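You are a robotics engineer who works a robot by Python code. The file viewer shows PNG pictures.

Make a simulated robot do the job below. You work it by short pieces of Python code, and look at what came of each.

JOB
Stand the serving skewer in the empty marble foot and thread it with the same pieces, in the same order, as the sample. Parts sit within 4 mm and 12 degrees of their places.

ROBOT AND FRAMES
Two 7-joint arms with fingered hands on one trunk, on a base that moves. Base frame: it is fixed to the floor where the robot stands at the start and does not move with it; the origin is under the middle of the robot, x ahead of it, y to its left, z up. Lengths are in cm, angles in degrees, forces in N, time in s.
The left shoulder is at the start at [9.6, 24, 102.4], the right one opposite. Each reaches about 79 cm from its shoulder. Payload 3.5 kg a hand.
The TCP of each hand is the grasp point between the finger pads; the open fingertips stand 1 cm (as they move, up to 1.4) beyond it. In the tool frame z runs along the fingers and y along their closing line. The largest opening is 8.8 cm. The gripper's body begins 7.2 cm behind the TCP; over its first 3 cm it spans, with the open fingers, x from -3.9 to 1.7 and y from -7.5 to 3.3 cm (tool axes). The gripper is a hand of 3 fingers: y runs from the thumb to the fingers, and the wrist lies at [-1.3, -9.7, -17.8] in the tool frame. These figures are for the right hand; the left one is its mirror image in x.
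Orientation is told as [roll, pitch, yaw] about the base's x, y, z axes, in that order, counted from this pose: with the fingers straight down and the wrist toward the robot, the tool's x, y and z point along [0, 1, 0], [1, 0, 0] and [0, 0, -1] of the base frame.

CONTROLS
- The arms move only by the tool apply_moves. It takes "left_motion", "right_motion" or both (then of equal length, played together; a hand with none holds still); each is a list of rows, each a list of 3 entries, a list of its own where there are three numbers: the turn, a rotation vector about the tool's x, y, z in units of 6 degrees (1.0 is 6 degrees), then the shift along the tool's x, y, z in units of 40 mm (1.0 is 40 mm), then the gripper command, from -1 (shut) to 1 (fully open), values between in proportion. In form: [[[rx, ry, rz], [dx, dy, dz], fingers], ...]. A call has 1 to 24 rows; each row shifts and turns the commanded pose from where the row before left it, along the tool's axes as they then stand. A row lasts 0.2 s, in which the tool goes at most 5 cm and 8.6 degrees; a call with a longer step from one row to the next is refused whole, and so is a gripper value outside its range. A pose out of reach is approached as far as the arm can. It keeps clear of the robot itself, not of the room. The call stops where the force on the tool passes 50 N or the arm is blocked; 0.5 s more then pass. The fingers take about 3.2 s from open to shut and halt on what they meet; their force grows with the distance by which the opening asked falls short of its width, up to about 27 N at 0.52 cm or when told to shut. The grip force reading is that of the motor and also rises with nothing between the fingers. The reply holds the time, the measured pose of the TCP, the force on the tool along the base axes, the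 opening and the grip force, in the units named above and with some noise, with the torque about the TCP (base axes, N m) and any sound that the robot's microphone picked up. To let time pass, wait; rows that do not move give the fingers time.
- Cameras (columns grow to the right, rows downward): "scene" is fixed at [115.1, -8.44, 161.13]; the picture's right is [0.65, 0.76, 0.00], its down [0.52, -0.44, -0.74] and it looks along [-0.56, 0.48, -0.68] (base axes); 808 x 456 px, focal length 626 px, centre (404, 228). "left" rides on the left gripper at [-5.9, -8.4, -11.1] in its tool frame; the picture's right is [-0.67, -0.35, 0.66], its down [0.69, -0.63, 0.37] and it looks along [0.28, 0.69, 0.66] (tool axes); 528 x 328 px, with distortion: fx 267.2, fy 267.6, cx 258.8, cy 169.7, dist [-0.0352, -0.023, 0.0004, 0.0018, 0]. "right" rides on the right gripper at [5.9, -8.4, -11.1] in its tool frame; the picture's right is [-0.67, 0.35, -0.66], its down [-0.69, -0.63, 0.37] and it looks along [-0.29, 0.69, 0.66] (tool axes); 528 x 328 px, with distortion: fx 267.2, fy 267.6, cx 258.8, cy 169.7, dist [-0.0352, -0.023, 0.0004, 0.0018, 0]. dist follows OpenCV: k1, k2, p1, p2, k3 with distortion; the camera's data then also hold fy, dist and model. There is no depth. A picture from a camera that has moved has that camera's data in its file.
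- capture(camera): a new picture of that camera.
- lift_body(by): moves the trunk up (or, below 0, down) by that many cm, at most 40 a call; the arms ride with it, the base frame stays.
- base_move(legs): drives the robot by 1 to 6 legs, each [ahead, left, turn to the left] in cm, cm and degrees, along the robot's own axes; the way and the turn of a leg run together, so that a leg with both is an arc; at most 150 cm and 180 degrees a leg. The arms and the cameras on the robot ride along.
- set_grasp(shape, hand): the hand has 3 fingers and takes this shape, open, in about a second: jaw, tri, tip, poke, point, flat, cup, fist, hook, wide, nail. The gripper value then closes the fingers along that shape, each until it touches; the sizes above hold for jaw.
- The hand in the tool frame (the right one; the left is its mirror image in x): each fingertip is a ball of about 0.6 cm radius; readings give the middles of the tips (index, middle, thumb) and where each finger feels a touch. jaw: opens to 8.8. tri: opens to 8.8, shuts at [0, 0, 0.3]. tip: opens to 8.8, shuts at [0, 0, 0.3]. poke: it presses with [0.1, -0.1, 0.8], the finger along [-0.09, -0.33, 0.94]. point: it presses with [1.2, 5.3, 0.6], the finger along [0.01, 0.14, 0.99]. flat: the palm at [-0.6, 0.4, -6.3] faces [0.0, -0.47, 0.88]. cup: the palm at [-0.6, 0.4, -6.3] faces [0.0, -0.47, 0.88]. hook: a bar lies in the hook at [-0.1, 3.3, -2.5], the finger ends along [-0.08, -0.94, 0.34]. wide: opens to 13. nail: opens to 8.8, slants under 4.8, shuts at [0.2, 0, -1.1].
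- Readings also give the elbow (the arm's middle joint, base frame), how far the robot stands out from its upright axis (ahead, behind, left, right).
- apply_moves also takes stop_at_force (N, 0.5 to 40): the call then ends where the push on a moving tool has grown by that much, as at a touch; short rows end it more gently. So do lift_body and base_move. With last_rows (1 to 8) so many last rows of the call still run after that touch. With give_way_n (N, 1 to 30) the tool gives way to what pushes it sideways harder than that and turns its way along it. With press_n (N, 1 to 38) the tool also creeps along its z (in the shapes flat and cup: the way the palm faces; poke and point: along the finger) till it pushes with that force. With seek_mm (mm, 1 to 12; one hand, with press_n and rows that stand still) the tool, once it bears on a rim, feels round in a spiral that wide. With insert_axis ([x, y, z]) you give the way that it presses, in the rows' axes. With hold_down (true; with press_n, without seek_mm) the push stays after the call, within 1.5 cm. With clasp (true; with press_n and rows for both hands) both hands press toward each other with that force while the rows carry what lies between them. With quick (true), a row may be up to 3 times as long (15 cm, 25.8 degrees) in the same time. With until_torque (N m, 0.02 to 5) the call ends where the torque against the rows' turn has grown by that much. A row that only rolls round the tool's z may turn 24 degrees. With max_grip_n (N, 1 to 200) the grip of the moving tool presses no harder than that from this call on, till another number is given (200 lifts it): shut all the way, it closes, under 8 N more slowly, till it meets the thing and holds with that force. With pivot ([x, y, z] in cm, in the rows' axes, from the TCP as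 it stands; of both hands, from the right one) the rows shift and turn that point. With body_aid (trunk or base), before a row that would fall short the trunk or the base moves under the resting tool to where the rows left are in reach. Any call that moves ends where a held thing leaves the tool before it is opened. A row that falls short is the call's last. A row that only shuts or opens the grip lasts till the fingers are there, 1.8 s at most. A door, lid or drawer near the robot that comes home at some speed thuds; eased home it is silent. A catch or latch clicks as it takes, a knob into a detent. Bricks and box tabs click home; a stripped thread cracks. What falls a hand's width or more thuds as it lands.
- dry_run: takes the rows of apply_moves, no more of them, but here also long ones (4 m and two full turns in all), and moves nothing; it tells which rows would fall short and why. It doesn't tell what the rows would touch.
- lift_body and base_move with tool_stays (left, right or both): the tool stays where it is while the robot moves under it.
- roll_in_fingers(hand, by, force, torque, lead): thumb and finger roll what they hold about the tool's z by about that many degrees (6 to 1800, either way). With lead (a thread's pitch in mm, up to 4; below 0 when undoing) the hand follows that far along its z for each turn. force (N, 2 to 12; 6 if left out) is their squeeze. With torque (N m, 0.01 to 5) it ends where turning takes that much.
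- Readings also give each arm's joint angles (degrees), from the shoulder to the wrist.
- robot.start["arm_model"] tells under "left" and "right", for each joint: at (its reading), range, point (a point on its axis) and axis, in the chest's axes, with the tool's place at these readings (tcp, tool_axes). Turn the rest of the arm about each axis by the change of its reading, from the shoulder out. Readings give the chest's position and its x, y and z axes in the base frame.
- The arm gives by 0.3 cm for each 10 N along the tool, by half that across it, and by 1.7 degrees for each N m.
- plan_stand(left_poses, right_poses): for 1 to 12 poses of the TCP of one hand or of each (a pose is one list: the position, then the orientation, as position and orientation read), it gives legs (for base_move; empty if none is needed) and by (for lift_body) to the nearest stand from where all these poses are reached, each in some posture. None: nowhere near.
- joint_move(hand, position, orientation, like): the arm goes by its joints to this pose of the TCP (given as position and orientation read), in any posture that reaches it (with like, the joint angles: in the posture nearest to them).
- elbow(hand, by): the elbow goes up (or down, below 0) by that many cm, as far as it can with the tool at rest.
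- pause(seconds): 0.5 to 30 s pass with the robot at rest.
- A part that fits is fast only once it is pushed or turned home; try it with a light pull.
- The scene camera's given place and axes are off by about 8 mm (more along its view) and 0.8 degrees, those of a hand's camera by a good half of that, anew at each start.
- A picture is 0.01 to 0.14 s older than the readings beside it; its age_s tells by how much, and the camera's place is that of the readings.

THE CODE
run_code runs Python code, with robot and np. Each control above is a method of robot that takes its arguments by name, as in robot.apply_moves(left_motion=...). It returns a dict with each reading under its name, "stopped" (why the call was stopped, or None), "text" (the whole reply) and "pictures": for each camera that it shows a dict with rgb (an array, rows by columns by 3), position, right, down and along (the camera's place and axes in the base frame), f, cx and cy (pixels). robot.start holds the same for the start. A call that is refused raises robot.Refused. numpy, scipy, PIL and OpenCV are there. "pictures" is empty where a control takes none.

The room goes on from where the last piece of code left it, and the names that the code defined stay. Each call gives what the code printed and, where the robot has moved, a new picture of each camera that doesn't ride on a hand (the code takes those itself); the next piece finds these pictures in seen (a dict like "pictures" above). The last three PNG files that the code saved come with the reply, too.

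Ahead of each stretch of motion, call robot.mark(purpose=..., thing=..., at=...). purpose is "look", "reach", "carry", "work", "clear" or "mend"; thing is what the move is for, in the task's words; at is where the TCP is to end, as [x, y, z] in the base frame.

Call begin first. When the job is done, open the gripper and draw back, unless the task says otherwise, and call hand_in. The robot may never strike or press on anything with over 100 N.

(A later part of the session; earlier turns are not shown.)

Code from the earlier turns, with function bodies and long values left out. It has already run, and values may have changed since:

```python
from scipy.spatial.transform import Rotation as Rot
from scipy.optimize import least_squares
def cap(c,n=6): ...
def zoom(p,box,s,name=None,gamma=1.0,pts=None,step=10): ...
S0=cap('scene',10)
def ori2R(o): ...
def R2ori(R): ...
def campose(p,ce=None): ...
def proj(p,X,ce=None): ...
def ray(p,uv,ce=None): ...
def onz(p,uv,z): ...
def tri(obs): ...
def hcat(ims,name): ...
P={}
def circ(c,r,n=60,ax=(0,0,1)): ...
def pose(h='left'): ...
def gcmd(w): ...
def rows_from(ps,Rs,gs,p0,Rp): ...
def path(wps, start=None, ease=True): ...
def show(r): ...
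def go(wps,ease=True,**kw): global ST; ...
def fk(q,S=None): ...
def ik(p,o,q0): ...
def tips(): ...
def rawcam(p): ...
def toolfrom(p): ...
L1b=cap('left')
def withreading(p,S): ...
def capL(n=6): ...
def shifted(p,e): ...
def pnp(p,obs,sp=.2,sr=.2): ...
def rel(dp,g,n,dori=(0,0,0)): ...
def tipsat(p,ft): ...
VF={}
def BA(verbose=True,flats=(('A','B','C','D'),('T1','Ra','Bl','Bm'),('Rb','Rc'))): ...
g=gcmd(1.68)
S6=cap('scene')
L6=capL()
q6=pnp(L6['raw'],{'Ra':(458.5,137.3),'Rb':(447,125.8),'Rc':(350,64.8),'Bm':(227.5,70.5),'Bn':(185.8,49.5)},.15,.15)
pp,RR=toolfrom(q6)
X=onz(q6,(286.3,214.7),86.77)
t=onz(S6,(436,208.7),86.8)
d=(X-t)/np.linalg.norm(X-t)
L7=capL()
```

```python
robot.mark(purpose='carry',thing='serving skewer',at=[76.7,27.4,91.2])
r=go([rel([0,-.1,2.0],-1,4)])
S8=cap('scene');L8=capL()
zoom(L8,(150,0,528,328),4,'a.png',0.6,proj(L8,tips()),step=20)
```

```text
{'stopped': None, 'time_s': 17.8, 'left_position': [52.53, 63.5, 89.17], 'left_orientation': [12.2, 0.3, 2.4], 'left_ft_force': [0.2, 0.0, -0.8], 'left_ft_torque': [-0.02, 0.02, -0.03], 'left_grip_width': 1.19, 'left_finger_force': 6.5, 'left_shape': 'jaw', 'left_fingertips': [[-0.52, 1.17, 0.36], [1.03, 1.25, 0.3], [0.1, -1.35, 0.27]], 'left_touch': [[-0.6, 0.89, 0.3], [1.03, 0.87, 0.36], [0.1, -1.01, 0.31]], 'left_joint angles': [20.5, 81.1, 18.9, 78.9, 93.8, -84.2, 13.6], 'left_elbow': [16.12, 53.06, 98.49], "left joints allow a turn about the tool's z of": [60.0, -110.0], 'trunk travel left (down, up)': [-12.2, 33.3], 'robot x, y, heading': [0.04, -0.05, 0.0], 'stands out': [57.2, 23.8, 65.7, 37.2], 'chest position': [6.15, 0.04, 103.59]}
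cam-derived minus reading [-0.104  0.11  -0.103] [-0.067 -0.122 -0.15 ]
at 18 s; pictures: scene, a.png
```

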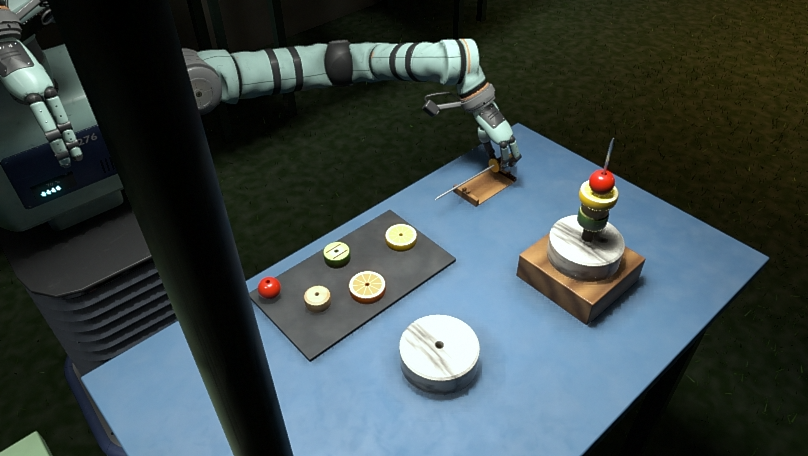

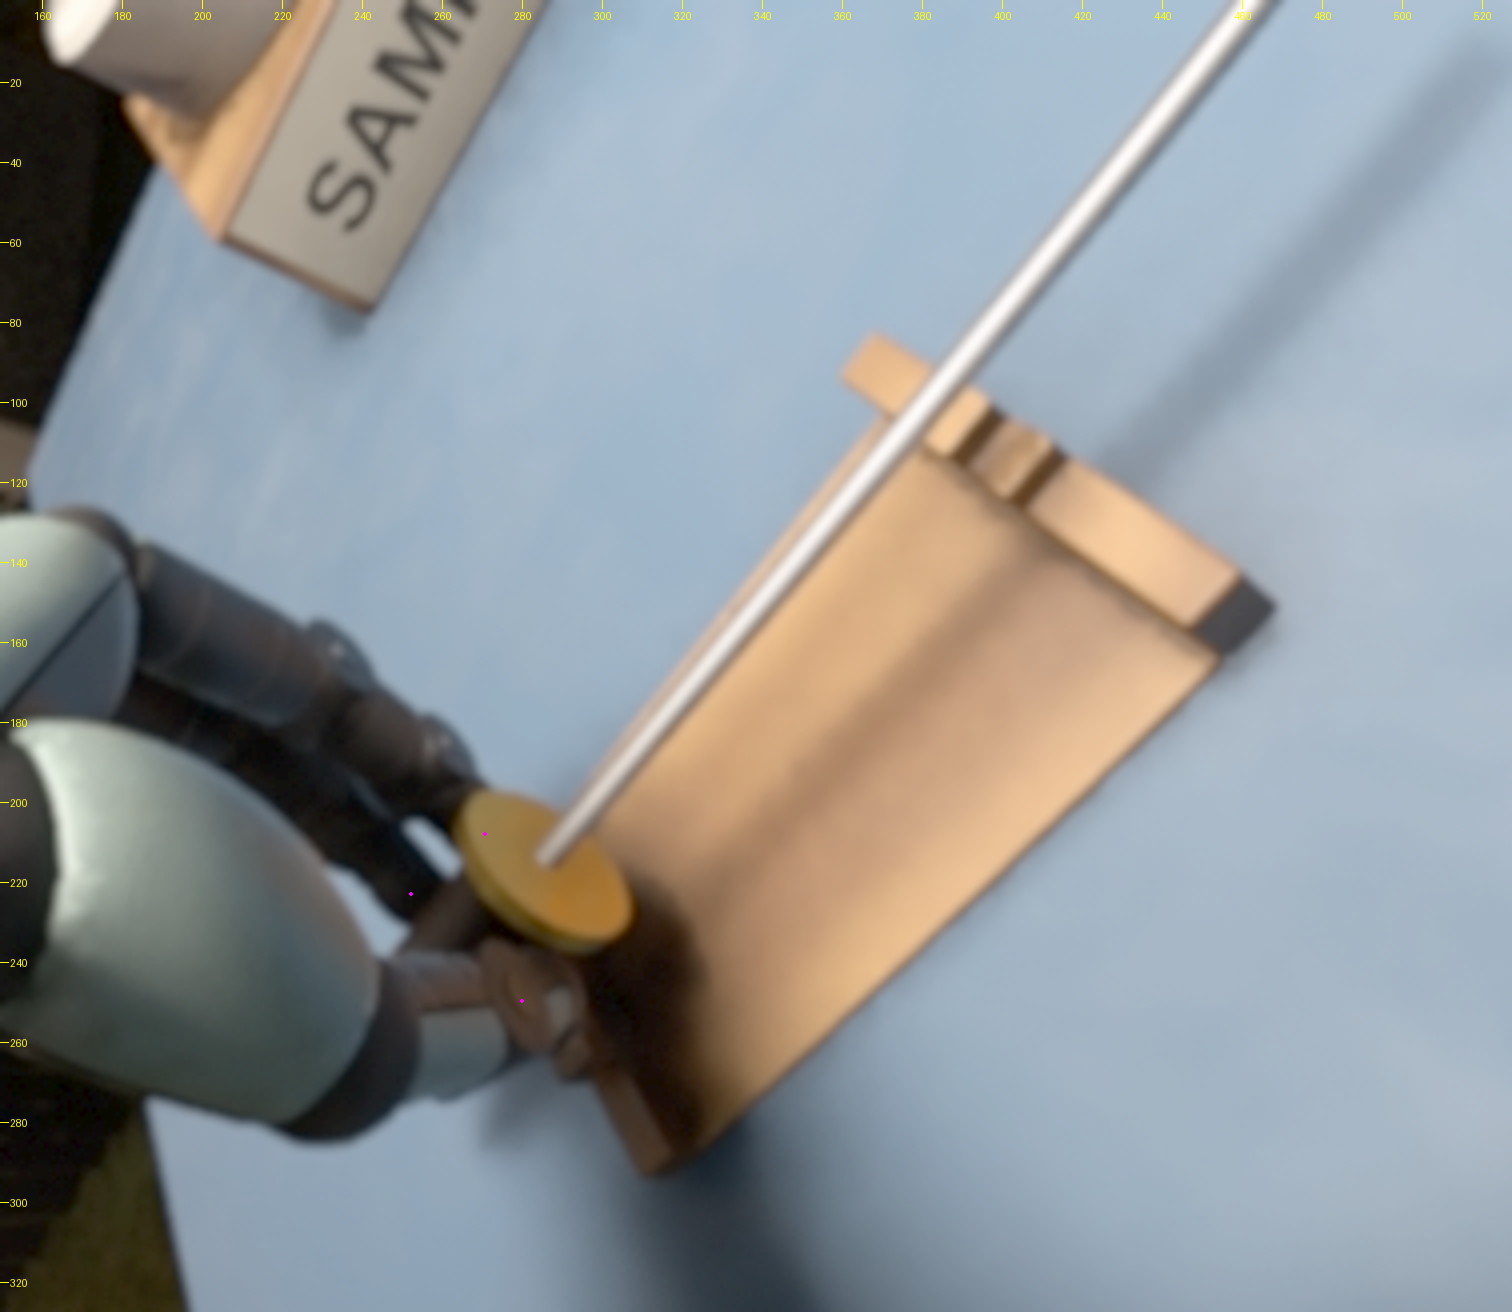

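```python
pegT=np.array([4.27,-.15,1.2]);oF=np.array([-78.2,0,22])
tgt=P['foot']+[0,0,1.6]-ori2R(oF)@pegT+[.1,0,.1];print(tgt)
W=[((55.5,57,96),(-6,0,5),-1,5),((72,32,98),(-69,0,19),-1,10),(tgt,oF,-1,5)]
rows=path(W);print(path.mx,robot.dry_run(left_motion=rows)['text'])
r=go(W)
S9=cap('scene');L9=capL();R9=cap('right')
zoom(L9,(0,0,528,328),3,'a.png',0.7,proj(L9,np.vstack([tips(),[P[k] for k in('foot','orange','mush','tom','C')]])),step=20)
zoom(S9,(380,190,520,400),6,'b.png',0.7,proj(S9,tips()))
zoom(R9,(0,0,200,110),7,'c.png',0.7)
```

```text
[76.755 27.418 95.193]
(np.float64(3.595570779410967), np.float64(7.879723365870403)) every row is in reach
left fingertips at the last pose, as now bent (base frame): [[78.1, 27.4, 95.7], [78.0, 27.8, 94.2], [75.7, 26.6, 95.2]]
{'stopped': None, 'time_s': 22.3, 'left_position': [76.68, 27.32, 95.25], 'left_orientation': [-78.3, 0.2, 22.0], 'left_ft_force': [0.4, 0.0, -0.9], 'left_ft_torque': [0.0, 0.01, -0.02], 'left_grip_width': 1.17, 'left_finger_force': 6.9, 'left_shape': 'jaw', 'left_fingertips': [[-0.52, 1.17, 0.36], [1.03, 1.25, 0.3], [0.1, -1.35, 0.27]], 'left_touch': [[-0.63, 0.95, 0.3], [0.88, 0.91, 0.4], [0.02, -0.79, 0.31]], 'left_joint angles': [60.1, 43.8, -3.1, 66.7, 96.7, -47.5, 54.5], 'left_elbow': [33.75, 39.76, 89.5], "left joints allow a turn about the tool's z of": [50.0, -80.0], 'trunk travel left (down, up)': [-12.2, 33.3], 'robot x, y, heading': [0.04, -0.05, 0.0], 'stands out': [80.3, 23.8, 47.1, 37.2], 'chest position': [6.19, 0.06, 103.5]}
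cam-derived minus reading [-0.08  -0.063 -0.058] [-0.066 -0.203 -0.075]
at 22 s; pictures: scene, a.png, b.png, c.png
```

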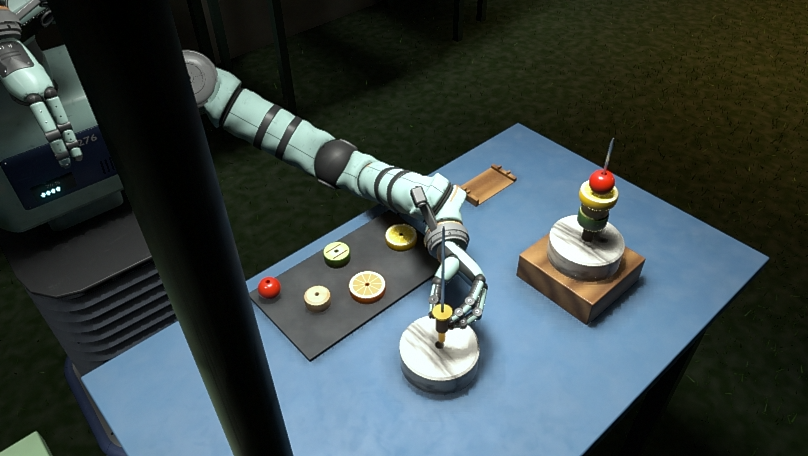

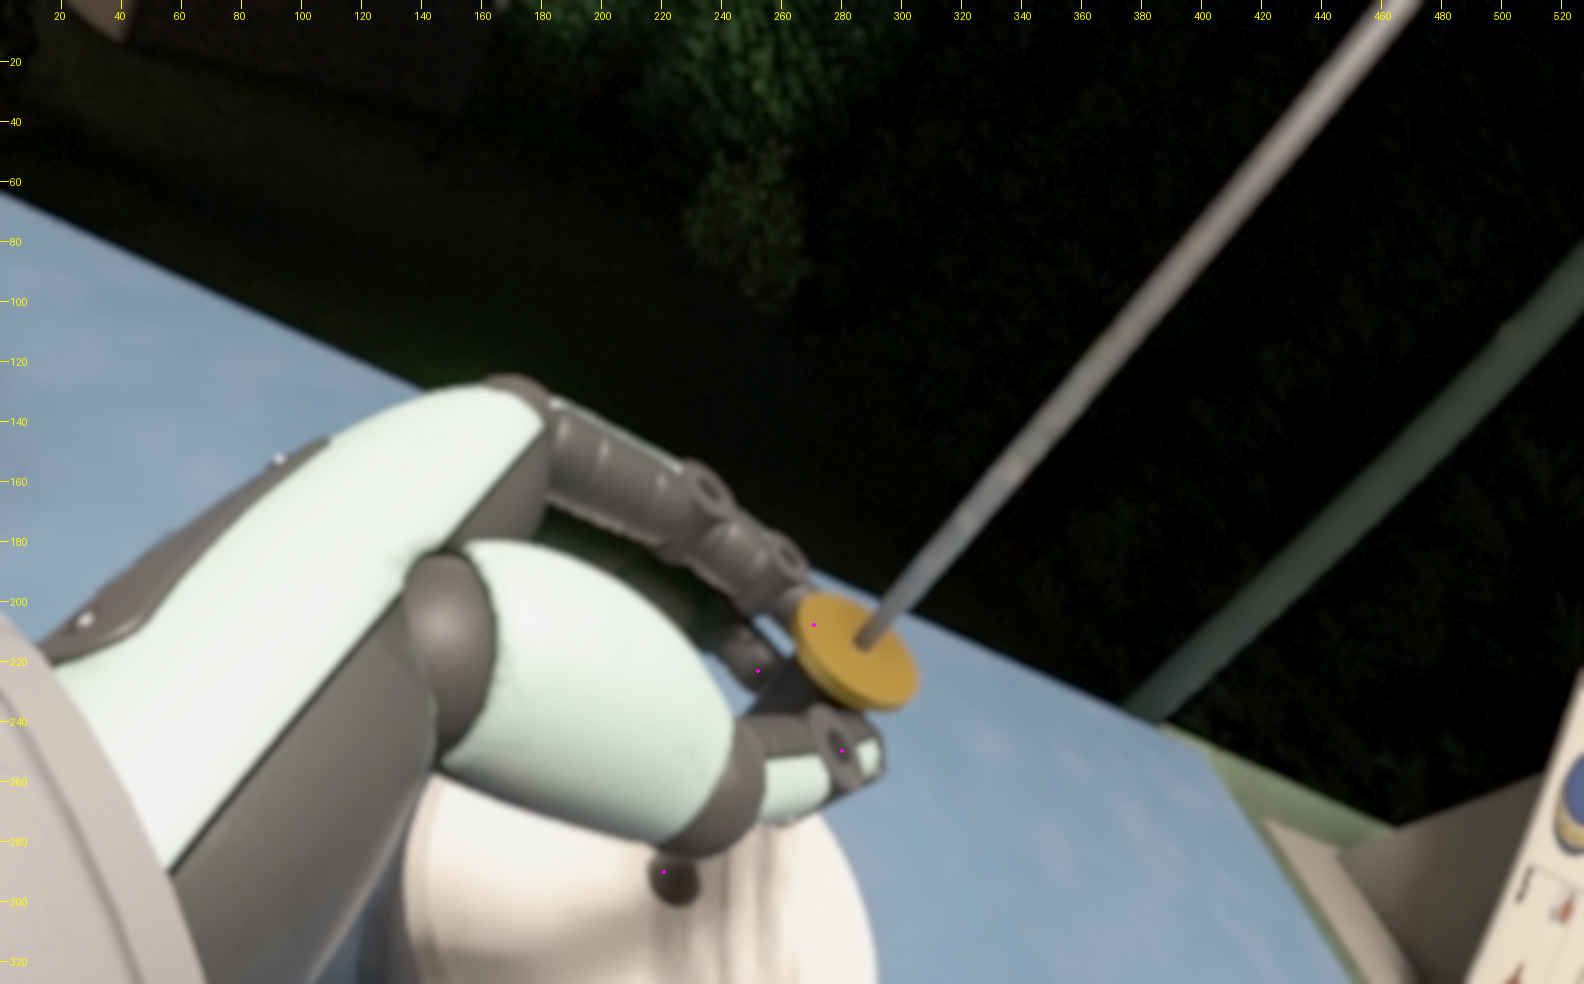

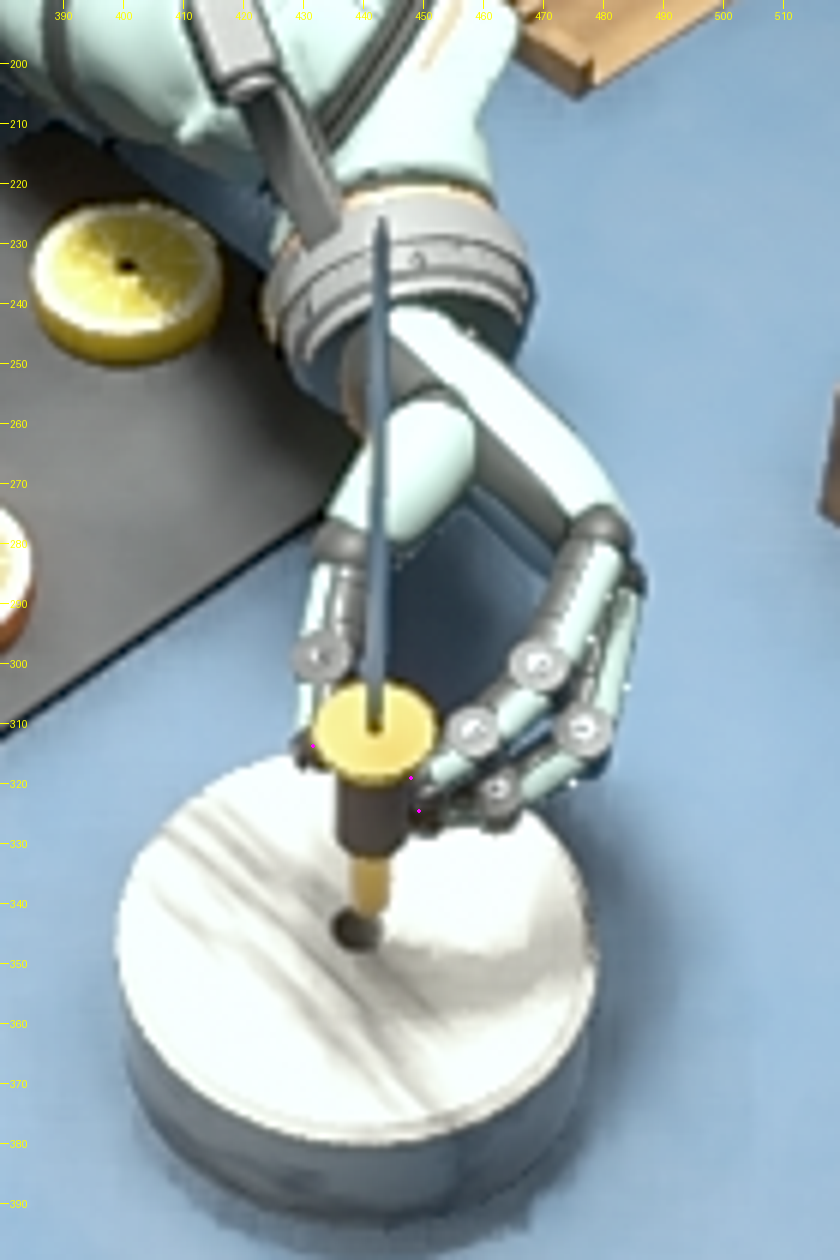

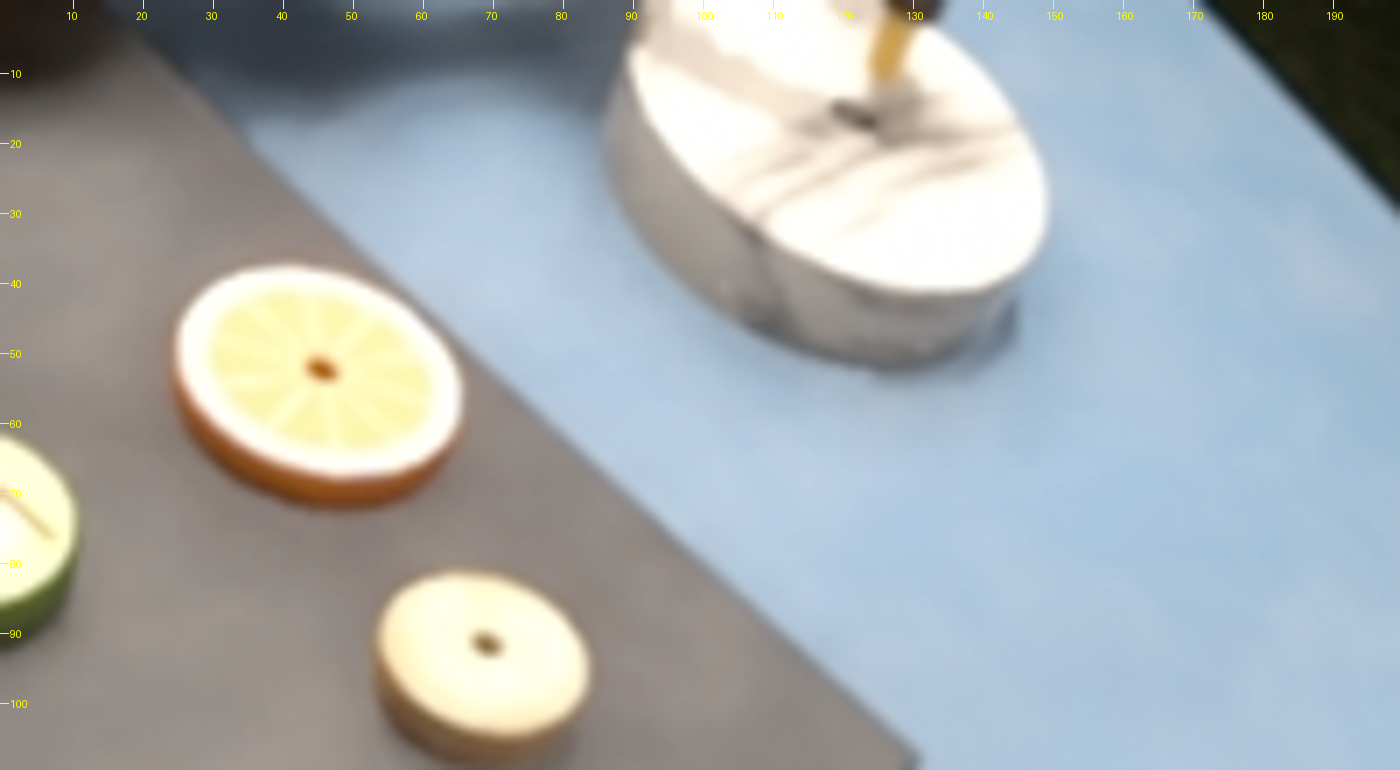

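```python
r=robot.elbow(hand='left',by=6);ST=r;show(r)
S10=cap('scene',10);L10=capL();R10=cap('right',10)
hcat([zoom(S10,(420,295,460,355),16,None,0.8),zoom(S10,(425,215,460,275),16,None,0.8)],'a.png')
hcat([zoom(L10,(195,265,255,320),12,None,1.0),zoom(R10,(105,0,145,35),18,None,1.0)],'b.png')
hcat([zoom(L10,(250,180,320,250),10,None,.7),zoom(L10,(420,0,490,70),10,None,.7)],'c.png')
```

```text
{'stopped': None, 'time_s': 23.4, 'left_position': [76.84, 27.4, 95.15], 'left_orientation': [-78.3, 0.1, 22.1], 'left_ft_force': [0.5, -0.1, -1.1], 'left_ft_torque': [0.02, -0.01, 0.01], 'left_grip_width': 1.15, 'left_finger_force': 6.9, 'left_shape': 'jaw', 'left_fingertips': [[-0.52, 1.17, 0.36], [0.94, 1.29, 0.33], [-0.22, -1.34, 0.38]], 'left_touch': [[-0.65, 0.87, 0.25], [0.71, 0.77, 0.45], [-0.08, -0.94, 0.21]], 'left_joint angles': [66.4, 60.3, -34.2, 67.1, 123.2, -26.5, 42.7], 'left_elbow': [32.65, 44.1, 95.54], 'trunk travel left (down, up)': [-12.2, 33.3], 'robot x, y, heading': [0.04, -0.05, 0.0], 'stands out': [80.3, 23.8, 51.7, 37.2], 'chest position': [6.23, 0.07, 103.46]}
cam-derived minus reading [-0.196 -0.128 -0.011] [-0.013 -0.08  -0.076]
at 23 s; pictures: scene, a.png, b.png, c.png
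```

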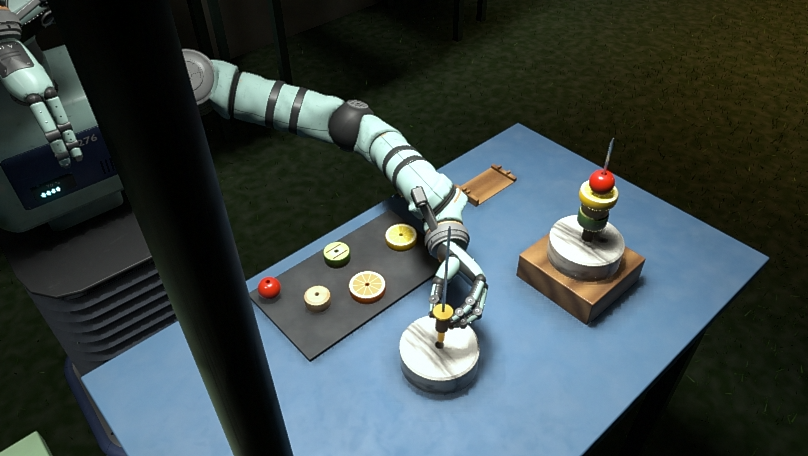

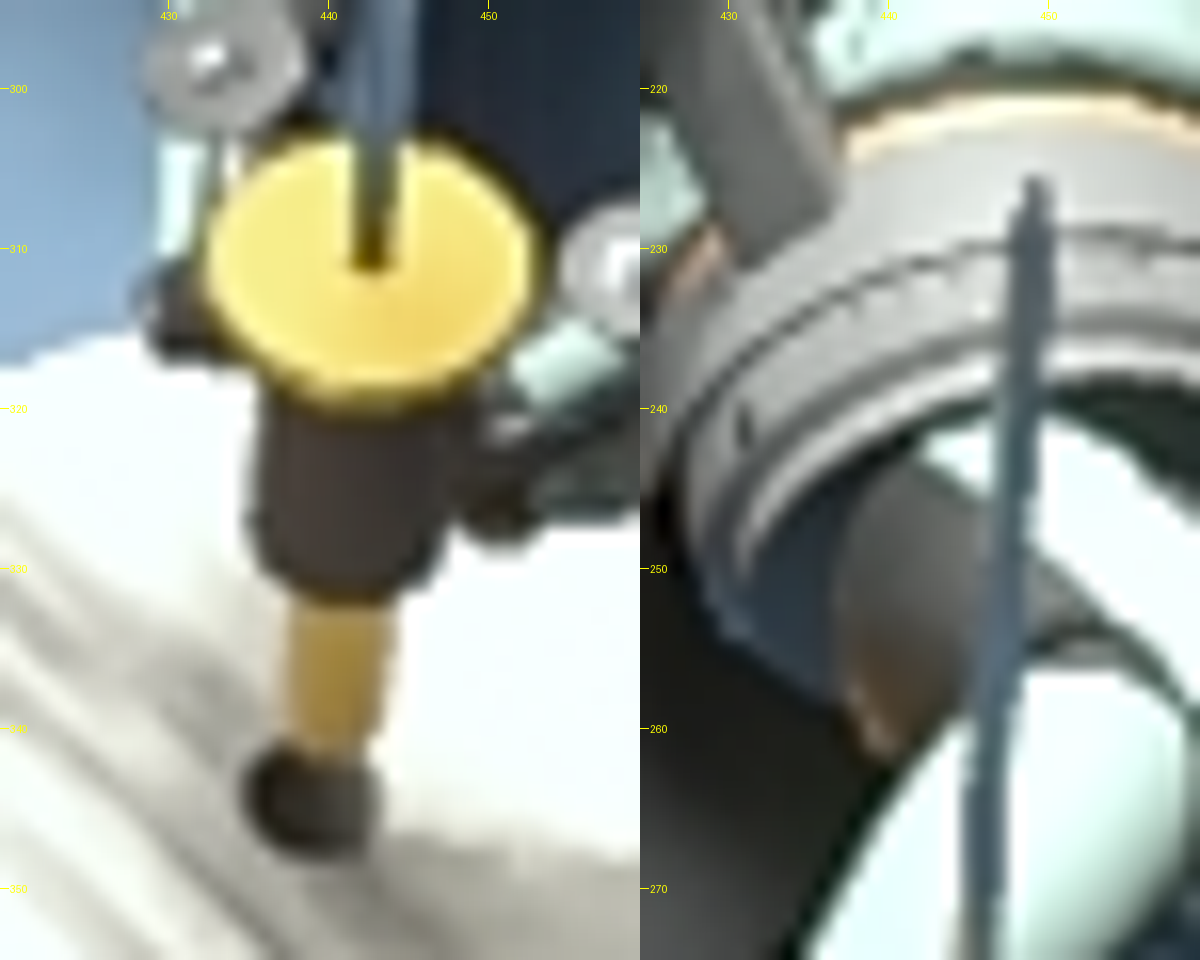

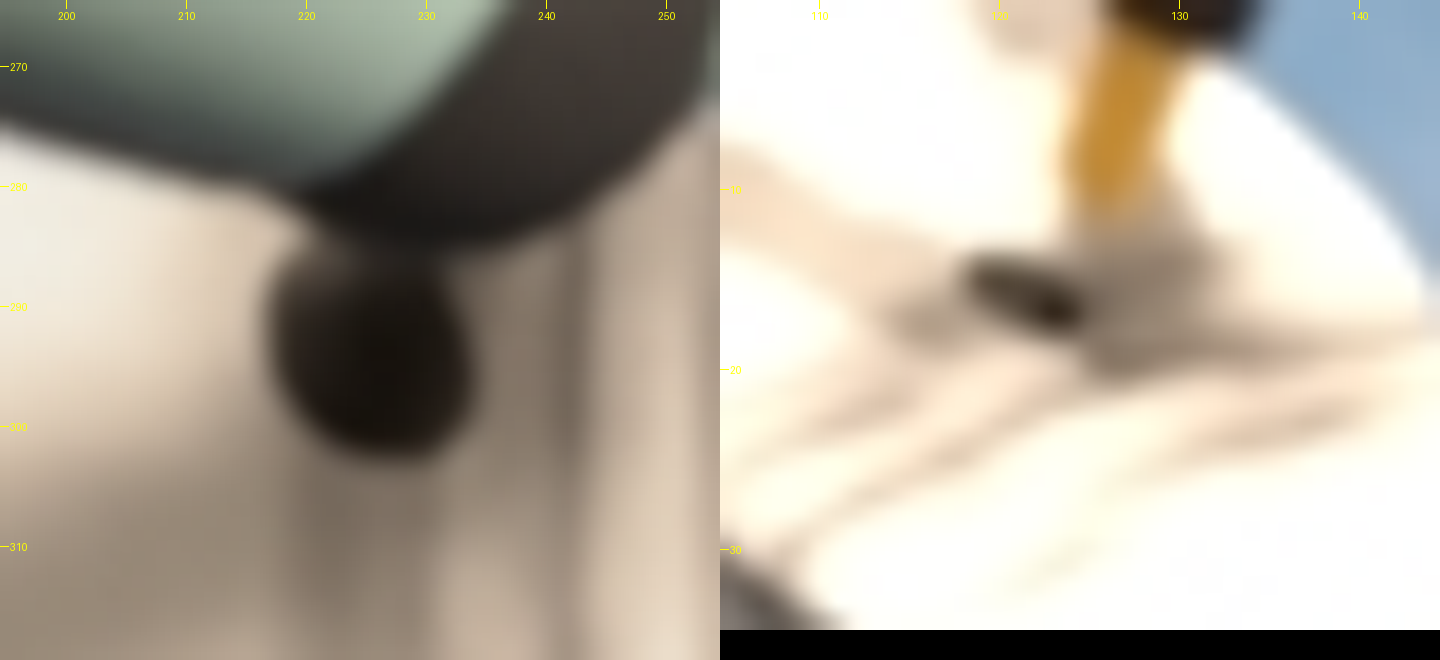

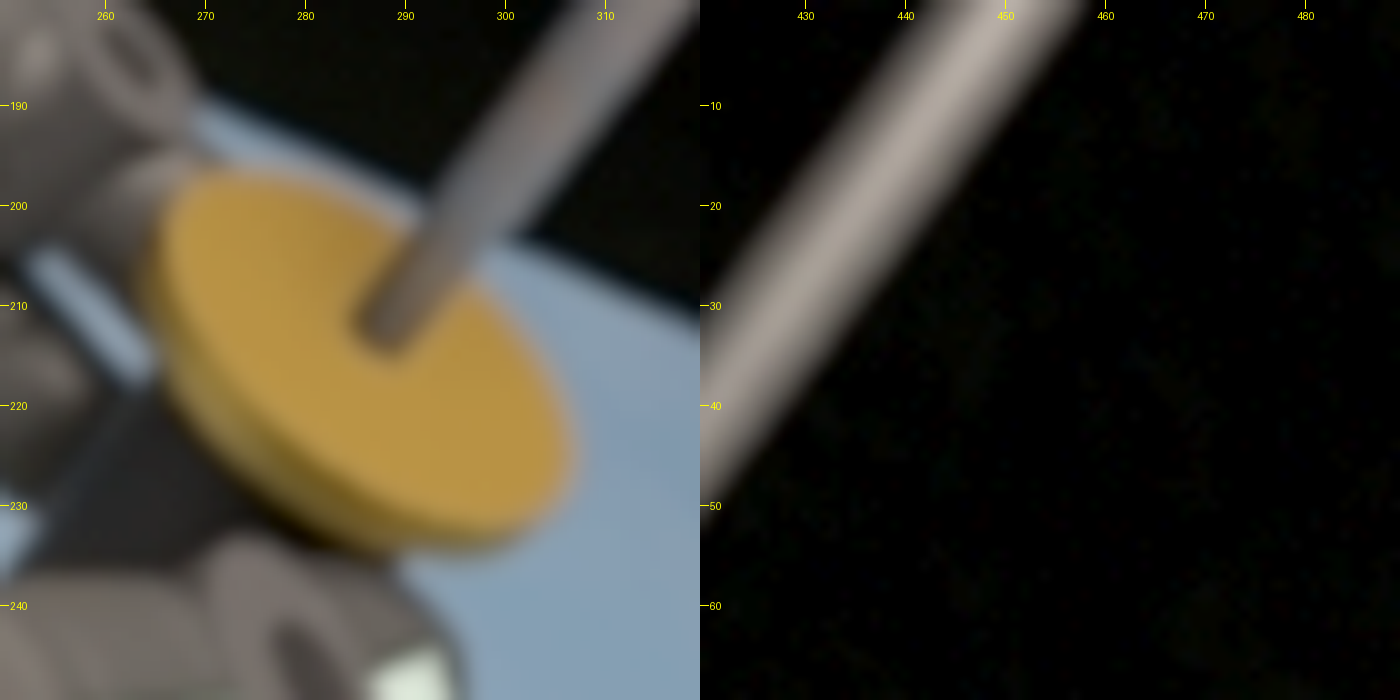

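```python
def linedist(p,A,u,uv):
    C,d=ray(p,uv);n=np.cross(d,u);n/=np.linalg.norm(n);return (A-C)@n/np.linalg.norm(A-C)*p['f']
def fitsk(S,L,Rv,sg,stp,sl,lg,ll,lh,rl=(),rh=None,rend=None):
    H=P['foot']
    def res(x):
        G=x[:3];u=np.r_[x[3:5],1];u/=np.linalg.norm(u);q=shifted(L,x[5:11])
        r=[(proj(S,G)-sg)/.3,(proj(S,G+x[11]*u)-stp)/.5,[linedist(S,G,u,a)/.3 for a in sl],(proj(q,G)-lg)/.7,[linedist(q,G,u,a)/1. for a in ll],x[5:11]/.15,[(x[11]-15)/.1]]
        if lh is not None:r.append((proj(q,H)-lh)/.5)
        if rh is not None:
            o=proj(Rv,H)-rh;r.append([linedist(Rv,G,u,a+o)/.4 for a in rl])
            if rend is not None:r.append((proj(Rv,G-5.8*u)-o-rend)/.8)
        return np.concatenate(r)
    s=least_squares(res,np.r_[H+[0,0,7],0,0,np.zeros(6),15]);x=s.x;u=np.r_[x[3:5],1];u/=np.linalg.norm(u)
    print('res',s.fun.round(1),x[5:]);print('G',x[:3],'lean',np.degrees(u[:2]),'peg-hole',x[:3]-5.8*u-H)
    pp,RR=toolfrom(shifted(L,x[5:11]));print('tool',RR.T@(x[:3]-pp),RR.T@u);return x[:3],u,pp
G,u,pp=fitsk(S10,L10['raw'],R10,(442.7,310.6),(449.2,225.3),[(440.4,336),(441.2,327)],(287.3,212.8),[(448.7,2),(422,35.5)],(225.3,293.8),[np.array((127.5,5)),np.array((126.2,9))],(121.5,15.9),(125.6,11.2))
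```

```text
res [-0.7  0.7  0.5 -0.3  0.2 -0.1 -0.1  0.2 -0.4  0.7  1.7  2.  -0.   0.4 -0.3  0.  -0.5 -0.4 -0.6 -0.  -0.5  0.2 -2.2] [ 0.248  0.299 -0.006  0.058 -0.048  0.001 14.952]
G [76.903 27.251 96.517] lean [-0.426  2.392] peg-hole [ 0.317 -0.073  1.654]
tool [-1.415 -0.11   0.013] [-0.97   0.01  -0.244]
at 23 s; pictures: none, as the robot has not moved
```

```python
def skpts(G,u): return np.vstack([circ(G-u*s,r,24,u) for s,r in[(0,1.3),(3.3,.8),(5.3,.45),(5.8,.3)]])
o=proj(R10,P['foot'])-(121.5,15.9);print(o,proj(R10,P['orange'])-(45.4,52.2))
pts=np.vstack([skpts(G,u),circ(P['foot'],.58,24)])
hcat([zoom(S10,(420,295,460,355),18,None,0.8,proj(S10,pts)),zoom(R10,(112,0,142,25),28,None,1.3,proj(R10,pts)-o)],'a.png')
# the lying skewer, for the peg's shape
d4=(P['Guard5']-P['tip4']);d4/=np.linalg.norm(d4)
d0=(P['Peg']-P['tip0']);print(np.linalg.norm(d0));d0/=np.linalg.norm(d0)
hcat([zoom(L1b,(245,255,320,320),12,None,0.7,proj(VF['L1'],skpts(P['tip0']+15*d0,-d0))),zoom(S0,(487,150,525,182),18,None,0.7,proj(S0,skpts(P['tip0']+15*d0,-d0)))],'b.png')
```

```text
[-0.042  0.16 ] [-0.128  0.006]
20.83121398282503
at 23 s; pictures: a.png, b.png
```

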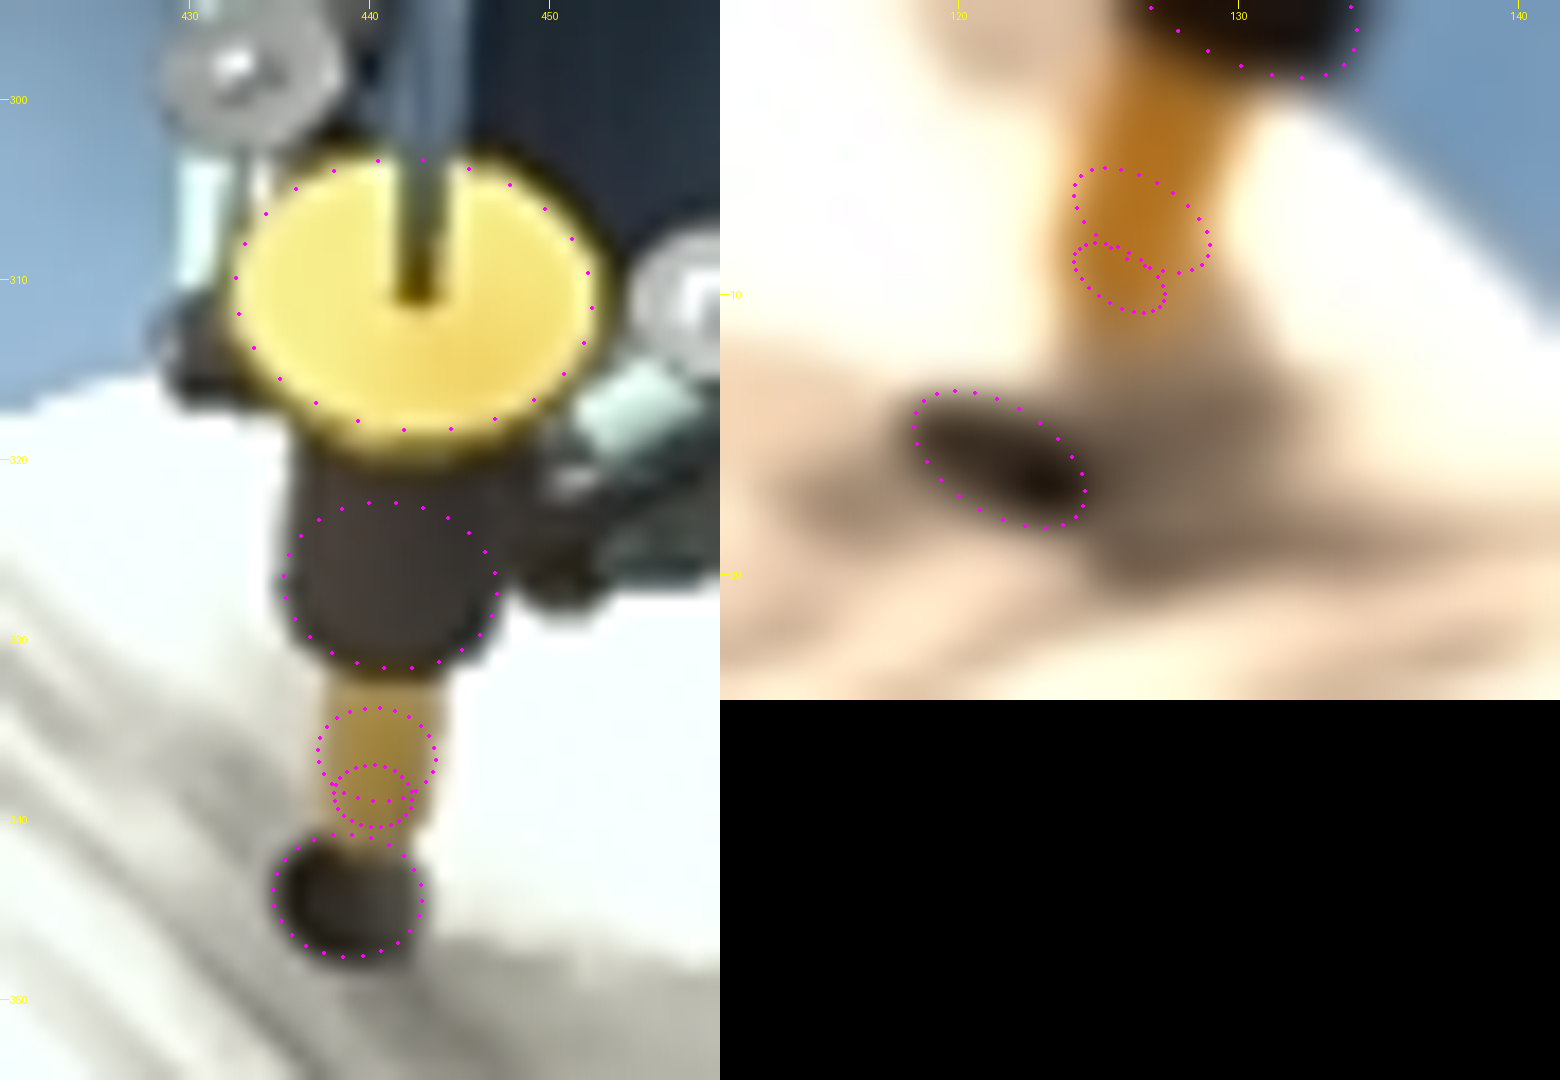

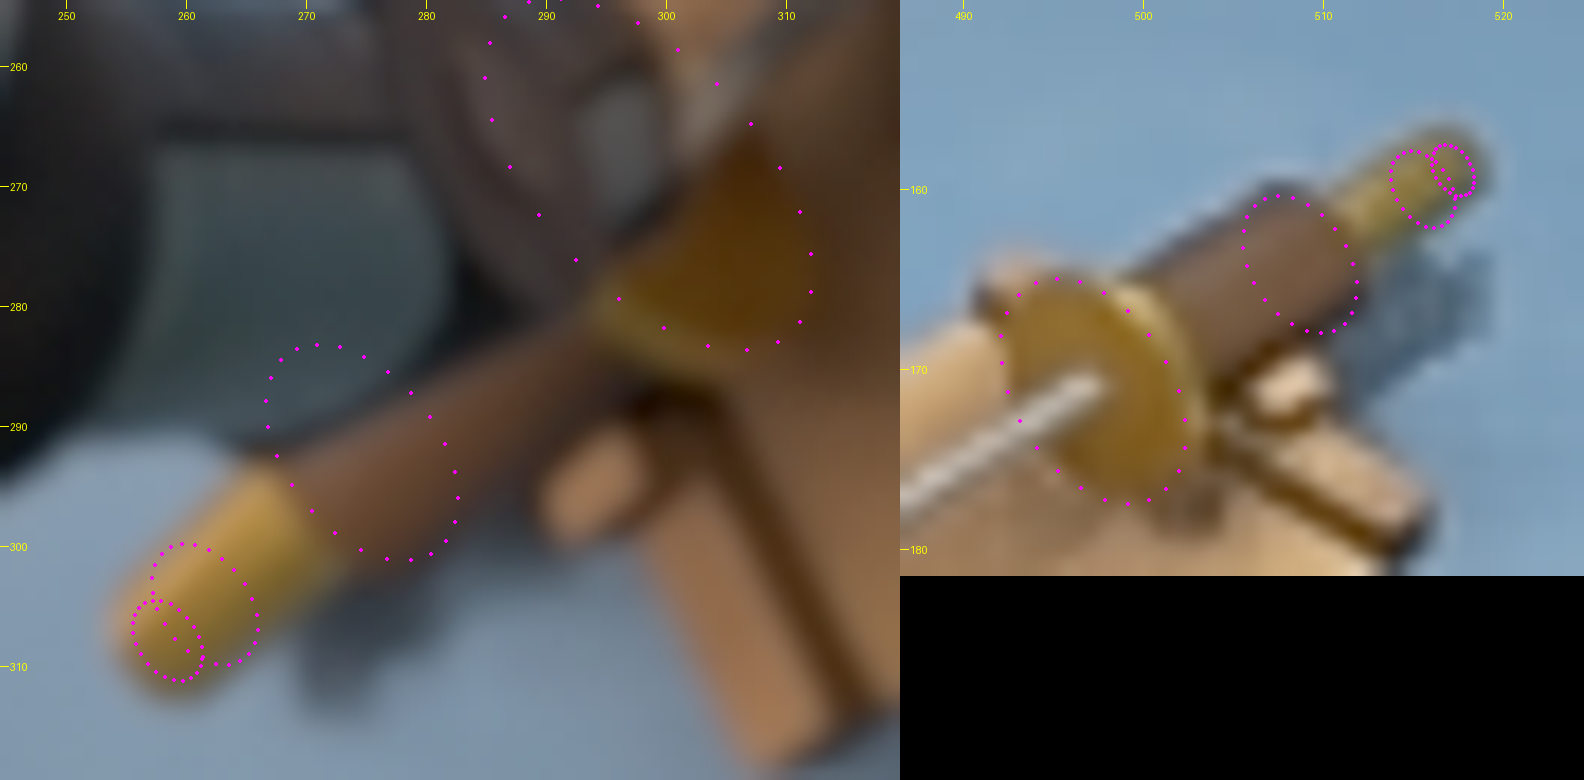

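```python
def aim(pt,u,pp,target):
    # pose (as read) that makes u upright and takes the held point pt to target; pp is the fitted TCP
    a=np.cross(u,[0,0,1]);Q=Rot.from_rotvec(a/np.linalg.norm(a)*np.arcsin(np.linalg.norm(a))).as_matrix() if np.linalg.norm(a)>1e-9 else np.eye(3)
    p,R=pose();new=target-Q@(pt-pp);return p+(new-pp),R2ori(Q@R)
t,o=aim(G-6.05*u,u,pp,P['foot']+[0,0,.35]);print(t,o)
r=go([(t,o,-1,4)])
S11=cap('scene',10);L11=capL();R11=cap('right',10)
def skviews(S,L,Rv,dz):
    Gx=P['foot']+[0,0,6.05+dz];ez=np.array([0,0,1.])
    pts=np.vstack([circ(Gx-ez*s,r,24) for s,r in[(0,1.3),(3.3,.8),(6.05,.3)]]+[circ(P['foot'],.6,24),[Gx+15*ez]])
    o=proj(Rv,P['foot'])-(121.5,15.9);print(o)
    hcat([zoom(S,(420,300,460,360),16,None,0.8,proj(S,pts)),zoom(S,(430,220,460,280),16,None,0.8,proj(S,pts)),zoom(Rv,(112,0,137,25),20,None,1.3,proj(Rv,pts))],'a.png')
    hcat([zoom(L,(250,180,320,250),10,None,.7),zoom(L,(410,0,490,70),10,None,.7)],'c.png')
skviews(S11,L11,R11,.35)
```

```text
[76.556 27.289 94.115] [-75.923  -0.406  22.094]
{'stopped': None, 'time_s': 24.6, 'left_position': [76.35, 27.27, 94.16], 'left_orientation': [-76.0, -0.4, 21.9], 'left_ft_force': [0.0, 0.0, -0.5], 'left_ft_torque': [0.0, 0.01, 0.0], 'left_grip_width': 1.14, 'left_finger_force': 6.2, 'left_shape': 'jaw', 'left_fingertips': [[-0.52, 1.17, 0.36], [0.94, 1.29, 0.33], [0.03, -1.3, 0.31]], 'left_touch': [[-0.56, 0.91, 0.24], [0.96, 0.98, 0.51], [-0.04, -0.91, 0.28]], 'left_joint angles': [66.0, 61.4, -35.9, 68.6, 120.9, -25.6, 43.8], 'left_elbow': [31.99, 44.6, 95.68], "left joints allow a turn about the tool's z of": [60.0, -80.0], 'trunk travel left (down, up)': [-12.2, 33.3], 'robot x, y, heading': [0.04, -0.05, 0.0], 'stands out': [79.9, 23.8, 52.0, 37.2], 'chest position': [6.21,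 0.07, 103.46]}
cam-derived minus reading [-0.019 -0.139  0.008] [-0.093 -0.134  0.039]
[-0.03   0.172]
at 25 s; pictures: scene, a.png, c.png
```

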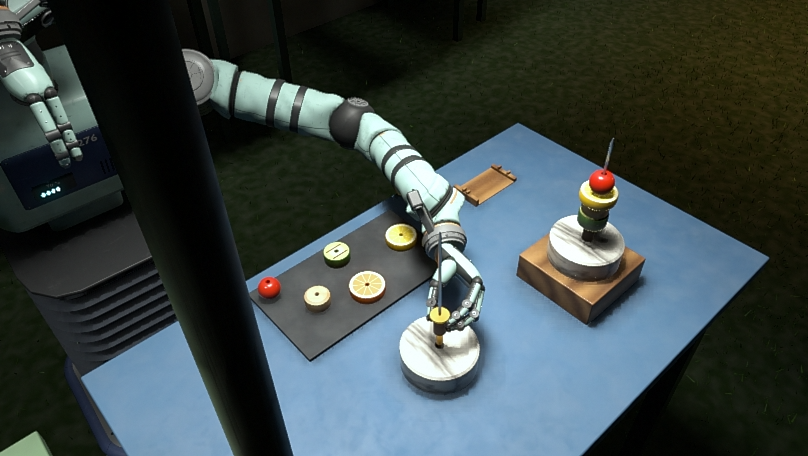

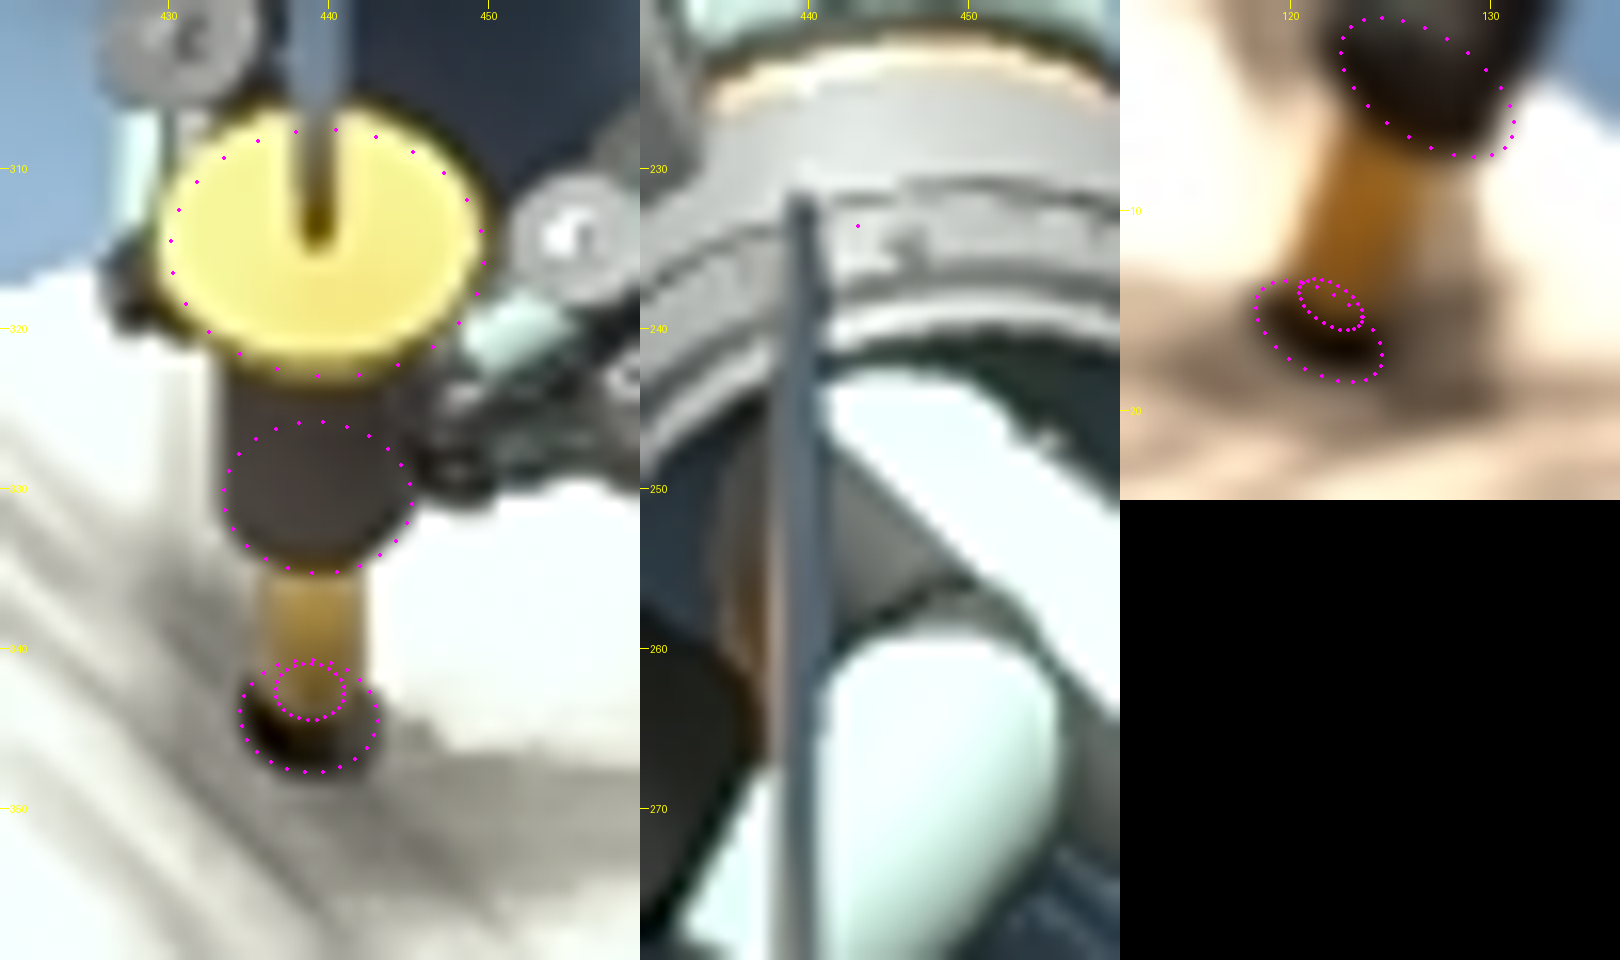

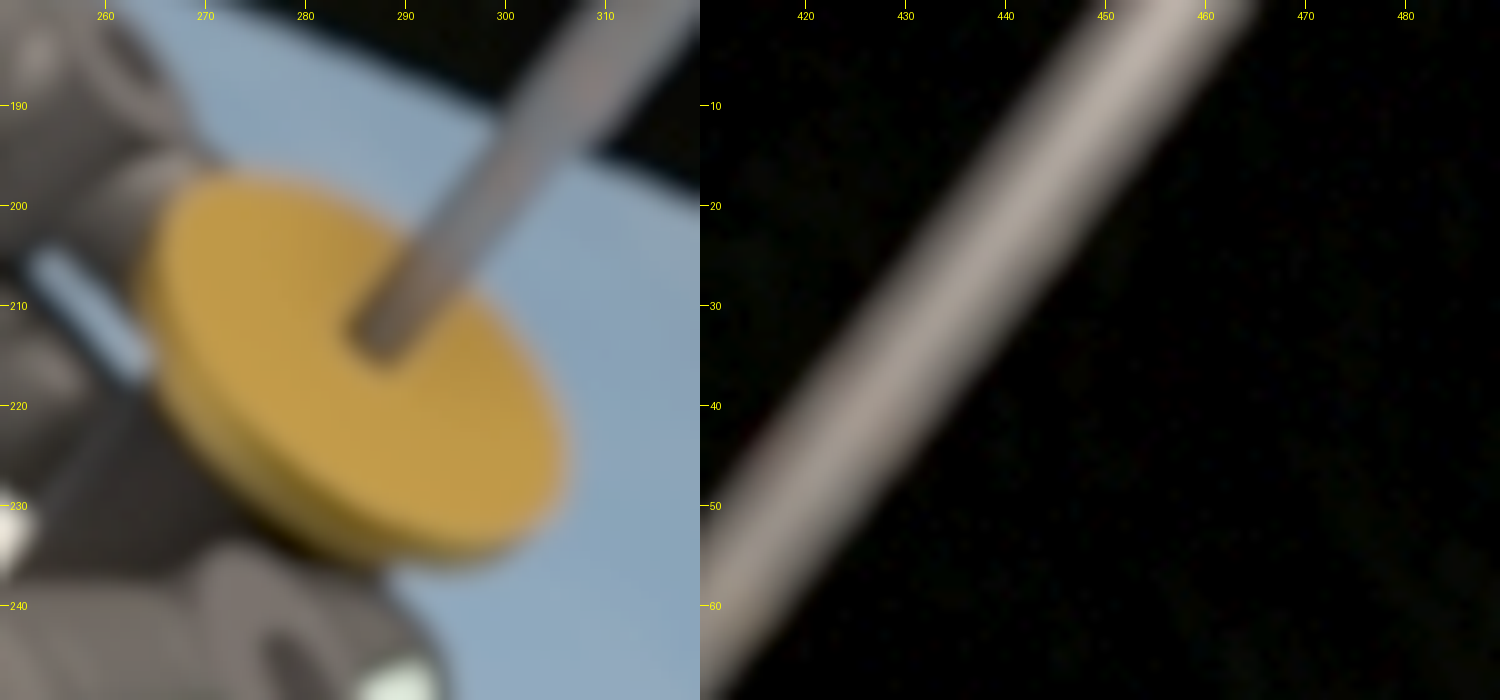

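```python
robot.mark(purpose='carry',thing='serving skewer',at=[76.4,27.3,90.9])
r=go([rel([0.04,0.02,-3.35],-1,11)],ease=False,stop_at_force=4)
print([l for l in r['text'].split('\n') if not l.startswith(('left_','right_'))])
S12=cap('scene',10);L12=capL();R12=cap('right',10)
skviews(S12,L12,R12,-2.75)
```

```text
{'stopped': "stopped in row 11 (left hand): the force on the tool changed by as much as was asked; the commanded pose now lies on the row's line, as far along as the tool got", 'time_s': 27.6, 'left_position': [76.41, 27.33, 91.07], 'left_orientation': [-76.0, -0.4, 21.9], 'left_ft_force': [0.4, 1.0, 1.8], 'left_ft_torque': [0.0, 0.01, -0.02], 'left_grip_width': 1.14, 'left_finger_force': 6.8, 'left_shape': 'jaw', 'left_fingertips': [[-0.51, 1.3, 0.35], [0.94, 1.29, 0.33], [-0.04, -1.33, 0.26]], 'left_touch': [[-0.6, 0.9, 0.32], [0.87, 0.88, 0.55], [-0.13, -0.98, 0.35]], 'left_joint angles': [62.6, 57.5, -32.3, 66.4, 121.9, -26.0, 37.9], 'left_elbow': [32.36, 43.8, 93.54], "left joints allow a turn about the tool's z of": [50.0, -80.0], 'trunk travel left (down, up)': [-12.1, 33.3], 'robot x, y, heading': [0.04, -0.05, 0.0], 'stands out': [79.9, 23.8, 51.3, 37.2], 'chest position': [6.18, 0.07, 103.46], 'stopped in row 11 (left hand)': "the force on the tool changed by as much as was asked; the commanded pose now lies on the row's line, as far along as the tool got"}
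['time_s: 27.6', "left joints allow a turn about the tool's z of: [50.0, -80.0]", 'trunk travel left (down, up): [-12.1, 33.3]', 'robot x, y, heading: [0.04, -0.05, 0.0]', 'stands out: [79.9, 23.8, 51.3, 37.2]', 'chest position: [6.18, 0.07, 103.46]', 'chest axes: [[0.9566, -0.0003, -0.2913], [0.0, 1.0, -0.0011], [0.2913, 0.001, 0.9566]]', "stopped in row 11 (left hand): the force on the tool changed by as much as was asked; the commanded pose now lies on the row's line, as far along as the tool got"]
cam-derived minus reading [ 0.064 -0.101  0.066] [-0.132 -0.216  0.037]
[0.074 0.184]
at 28 s; pictures: scene, a.png, c.png
```

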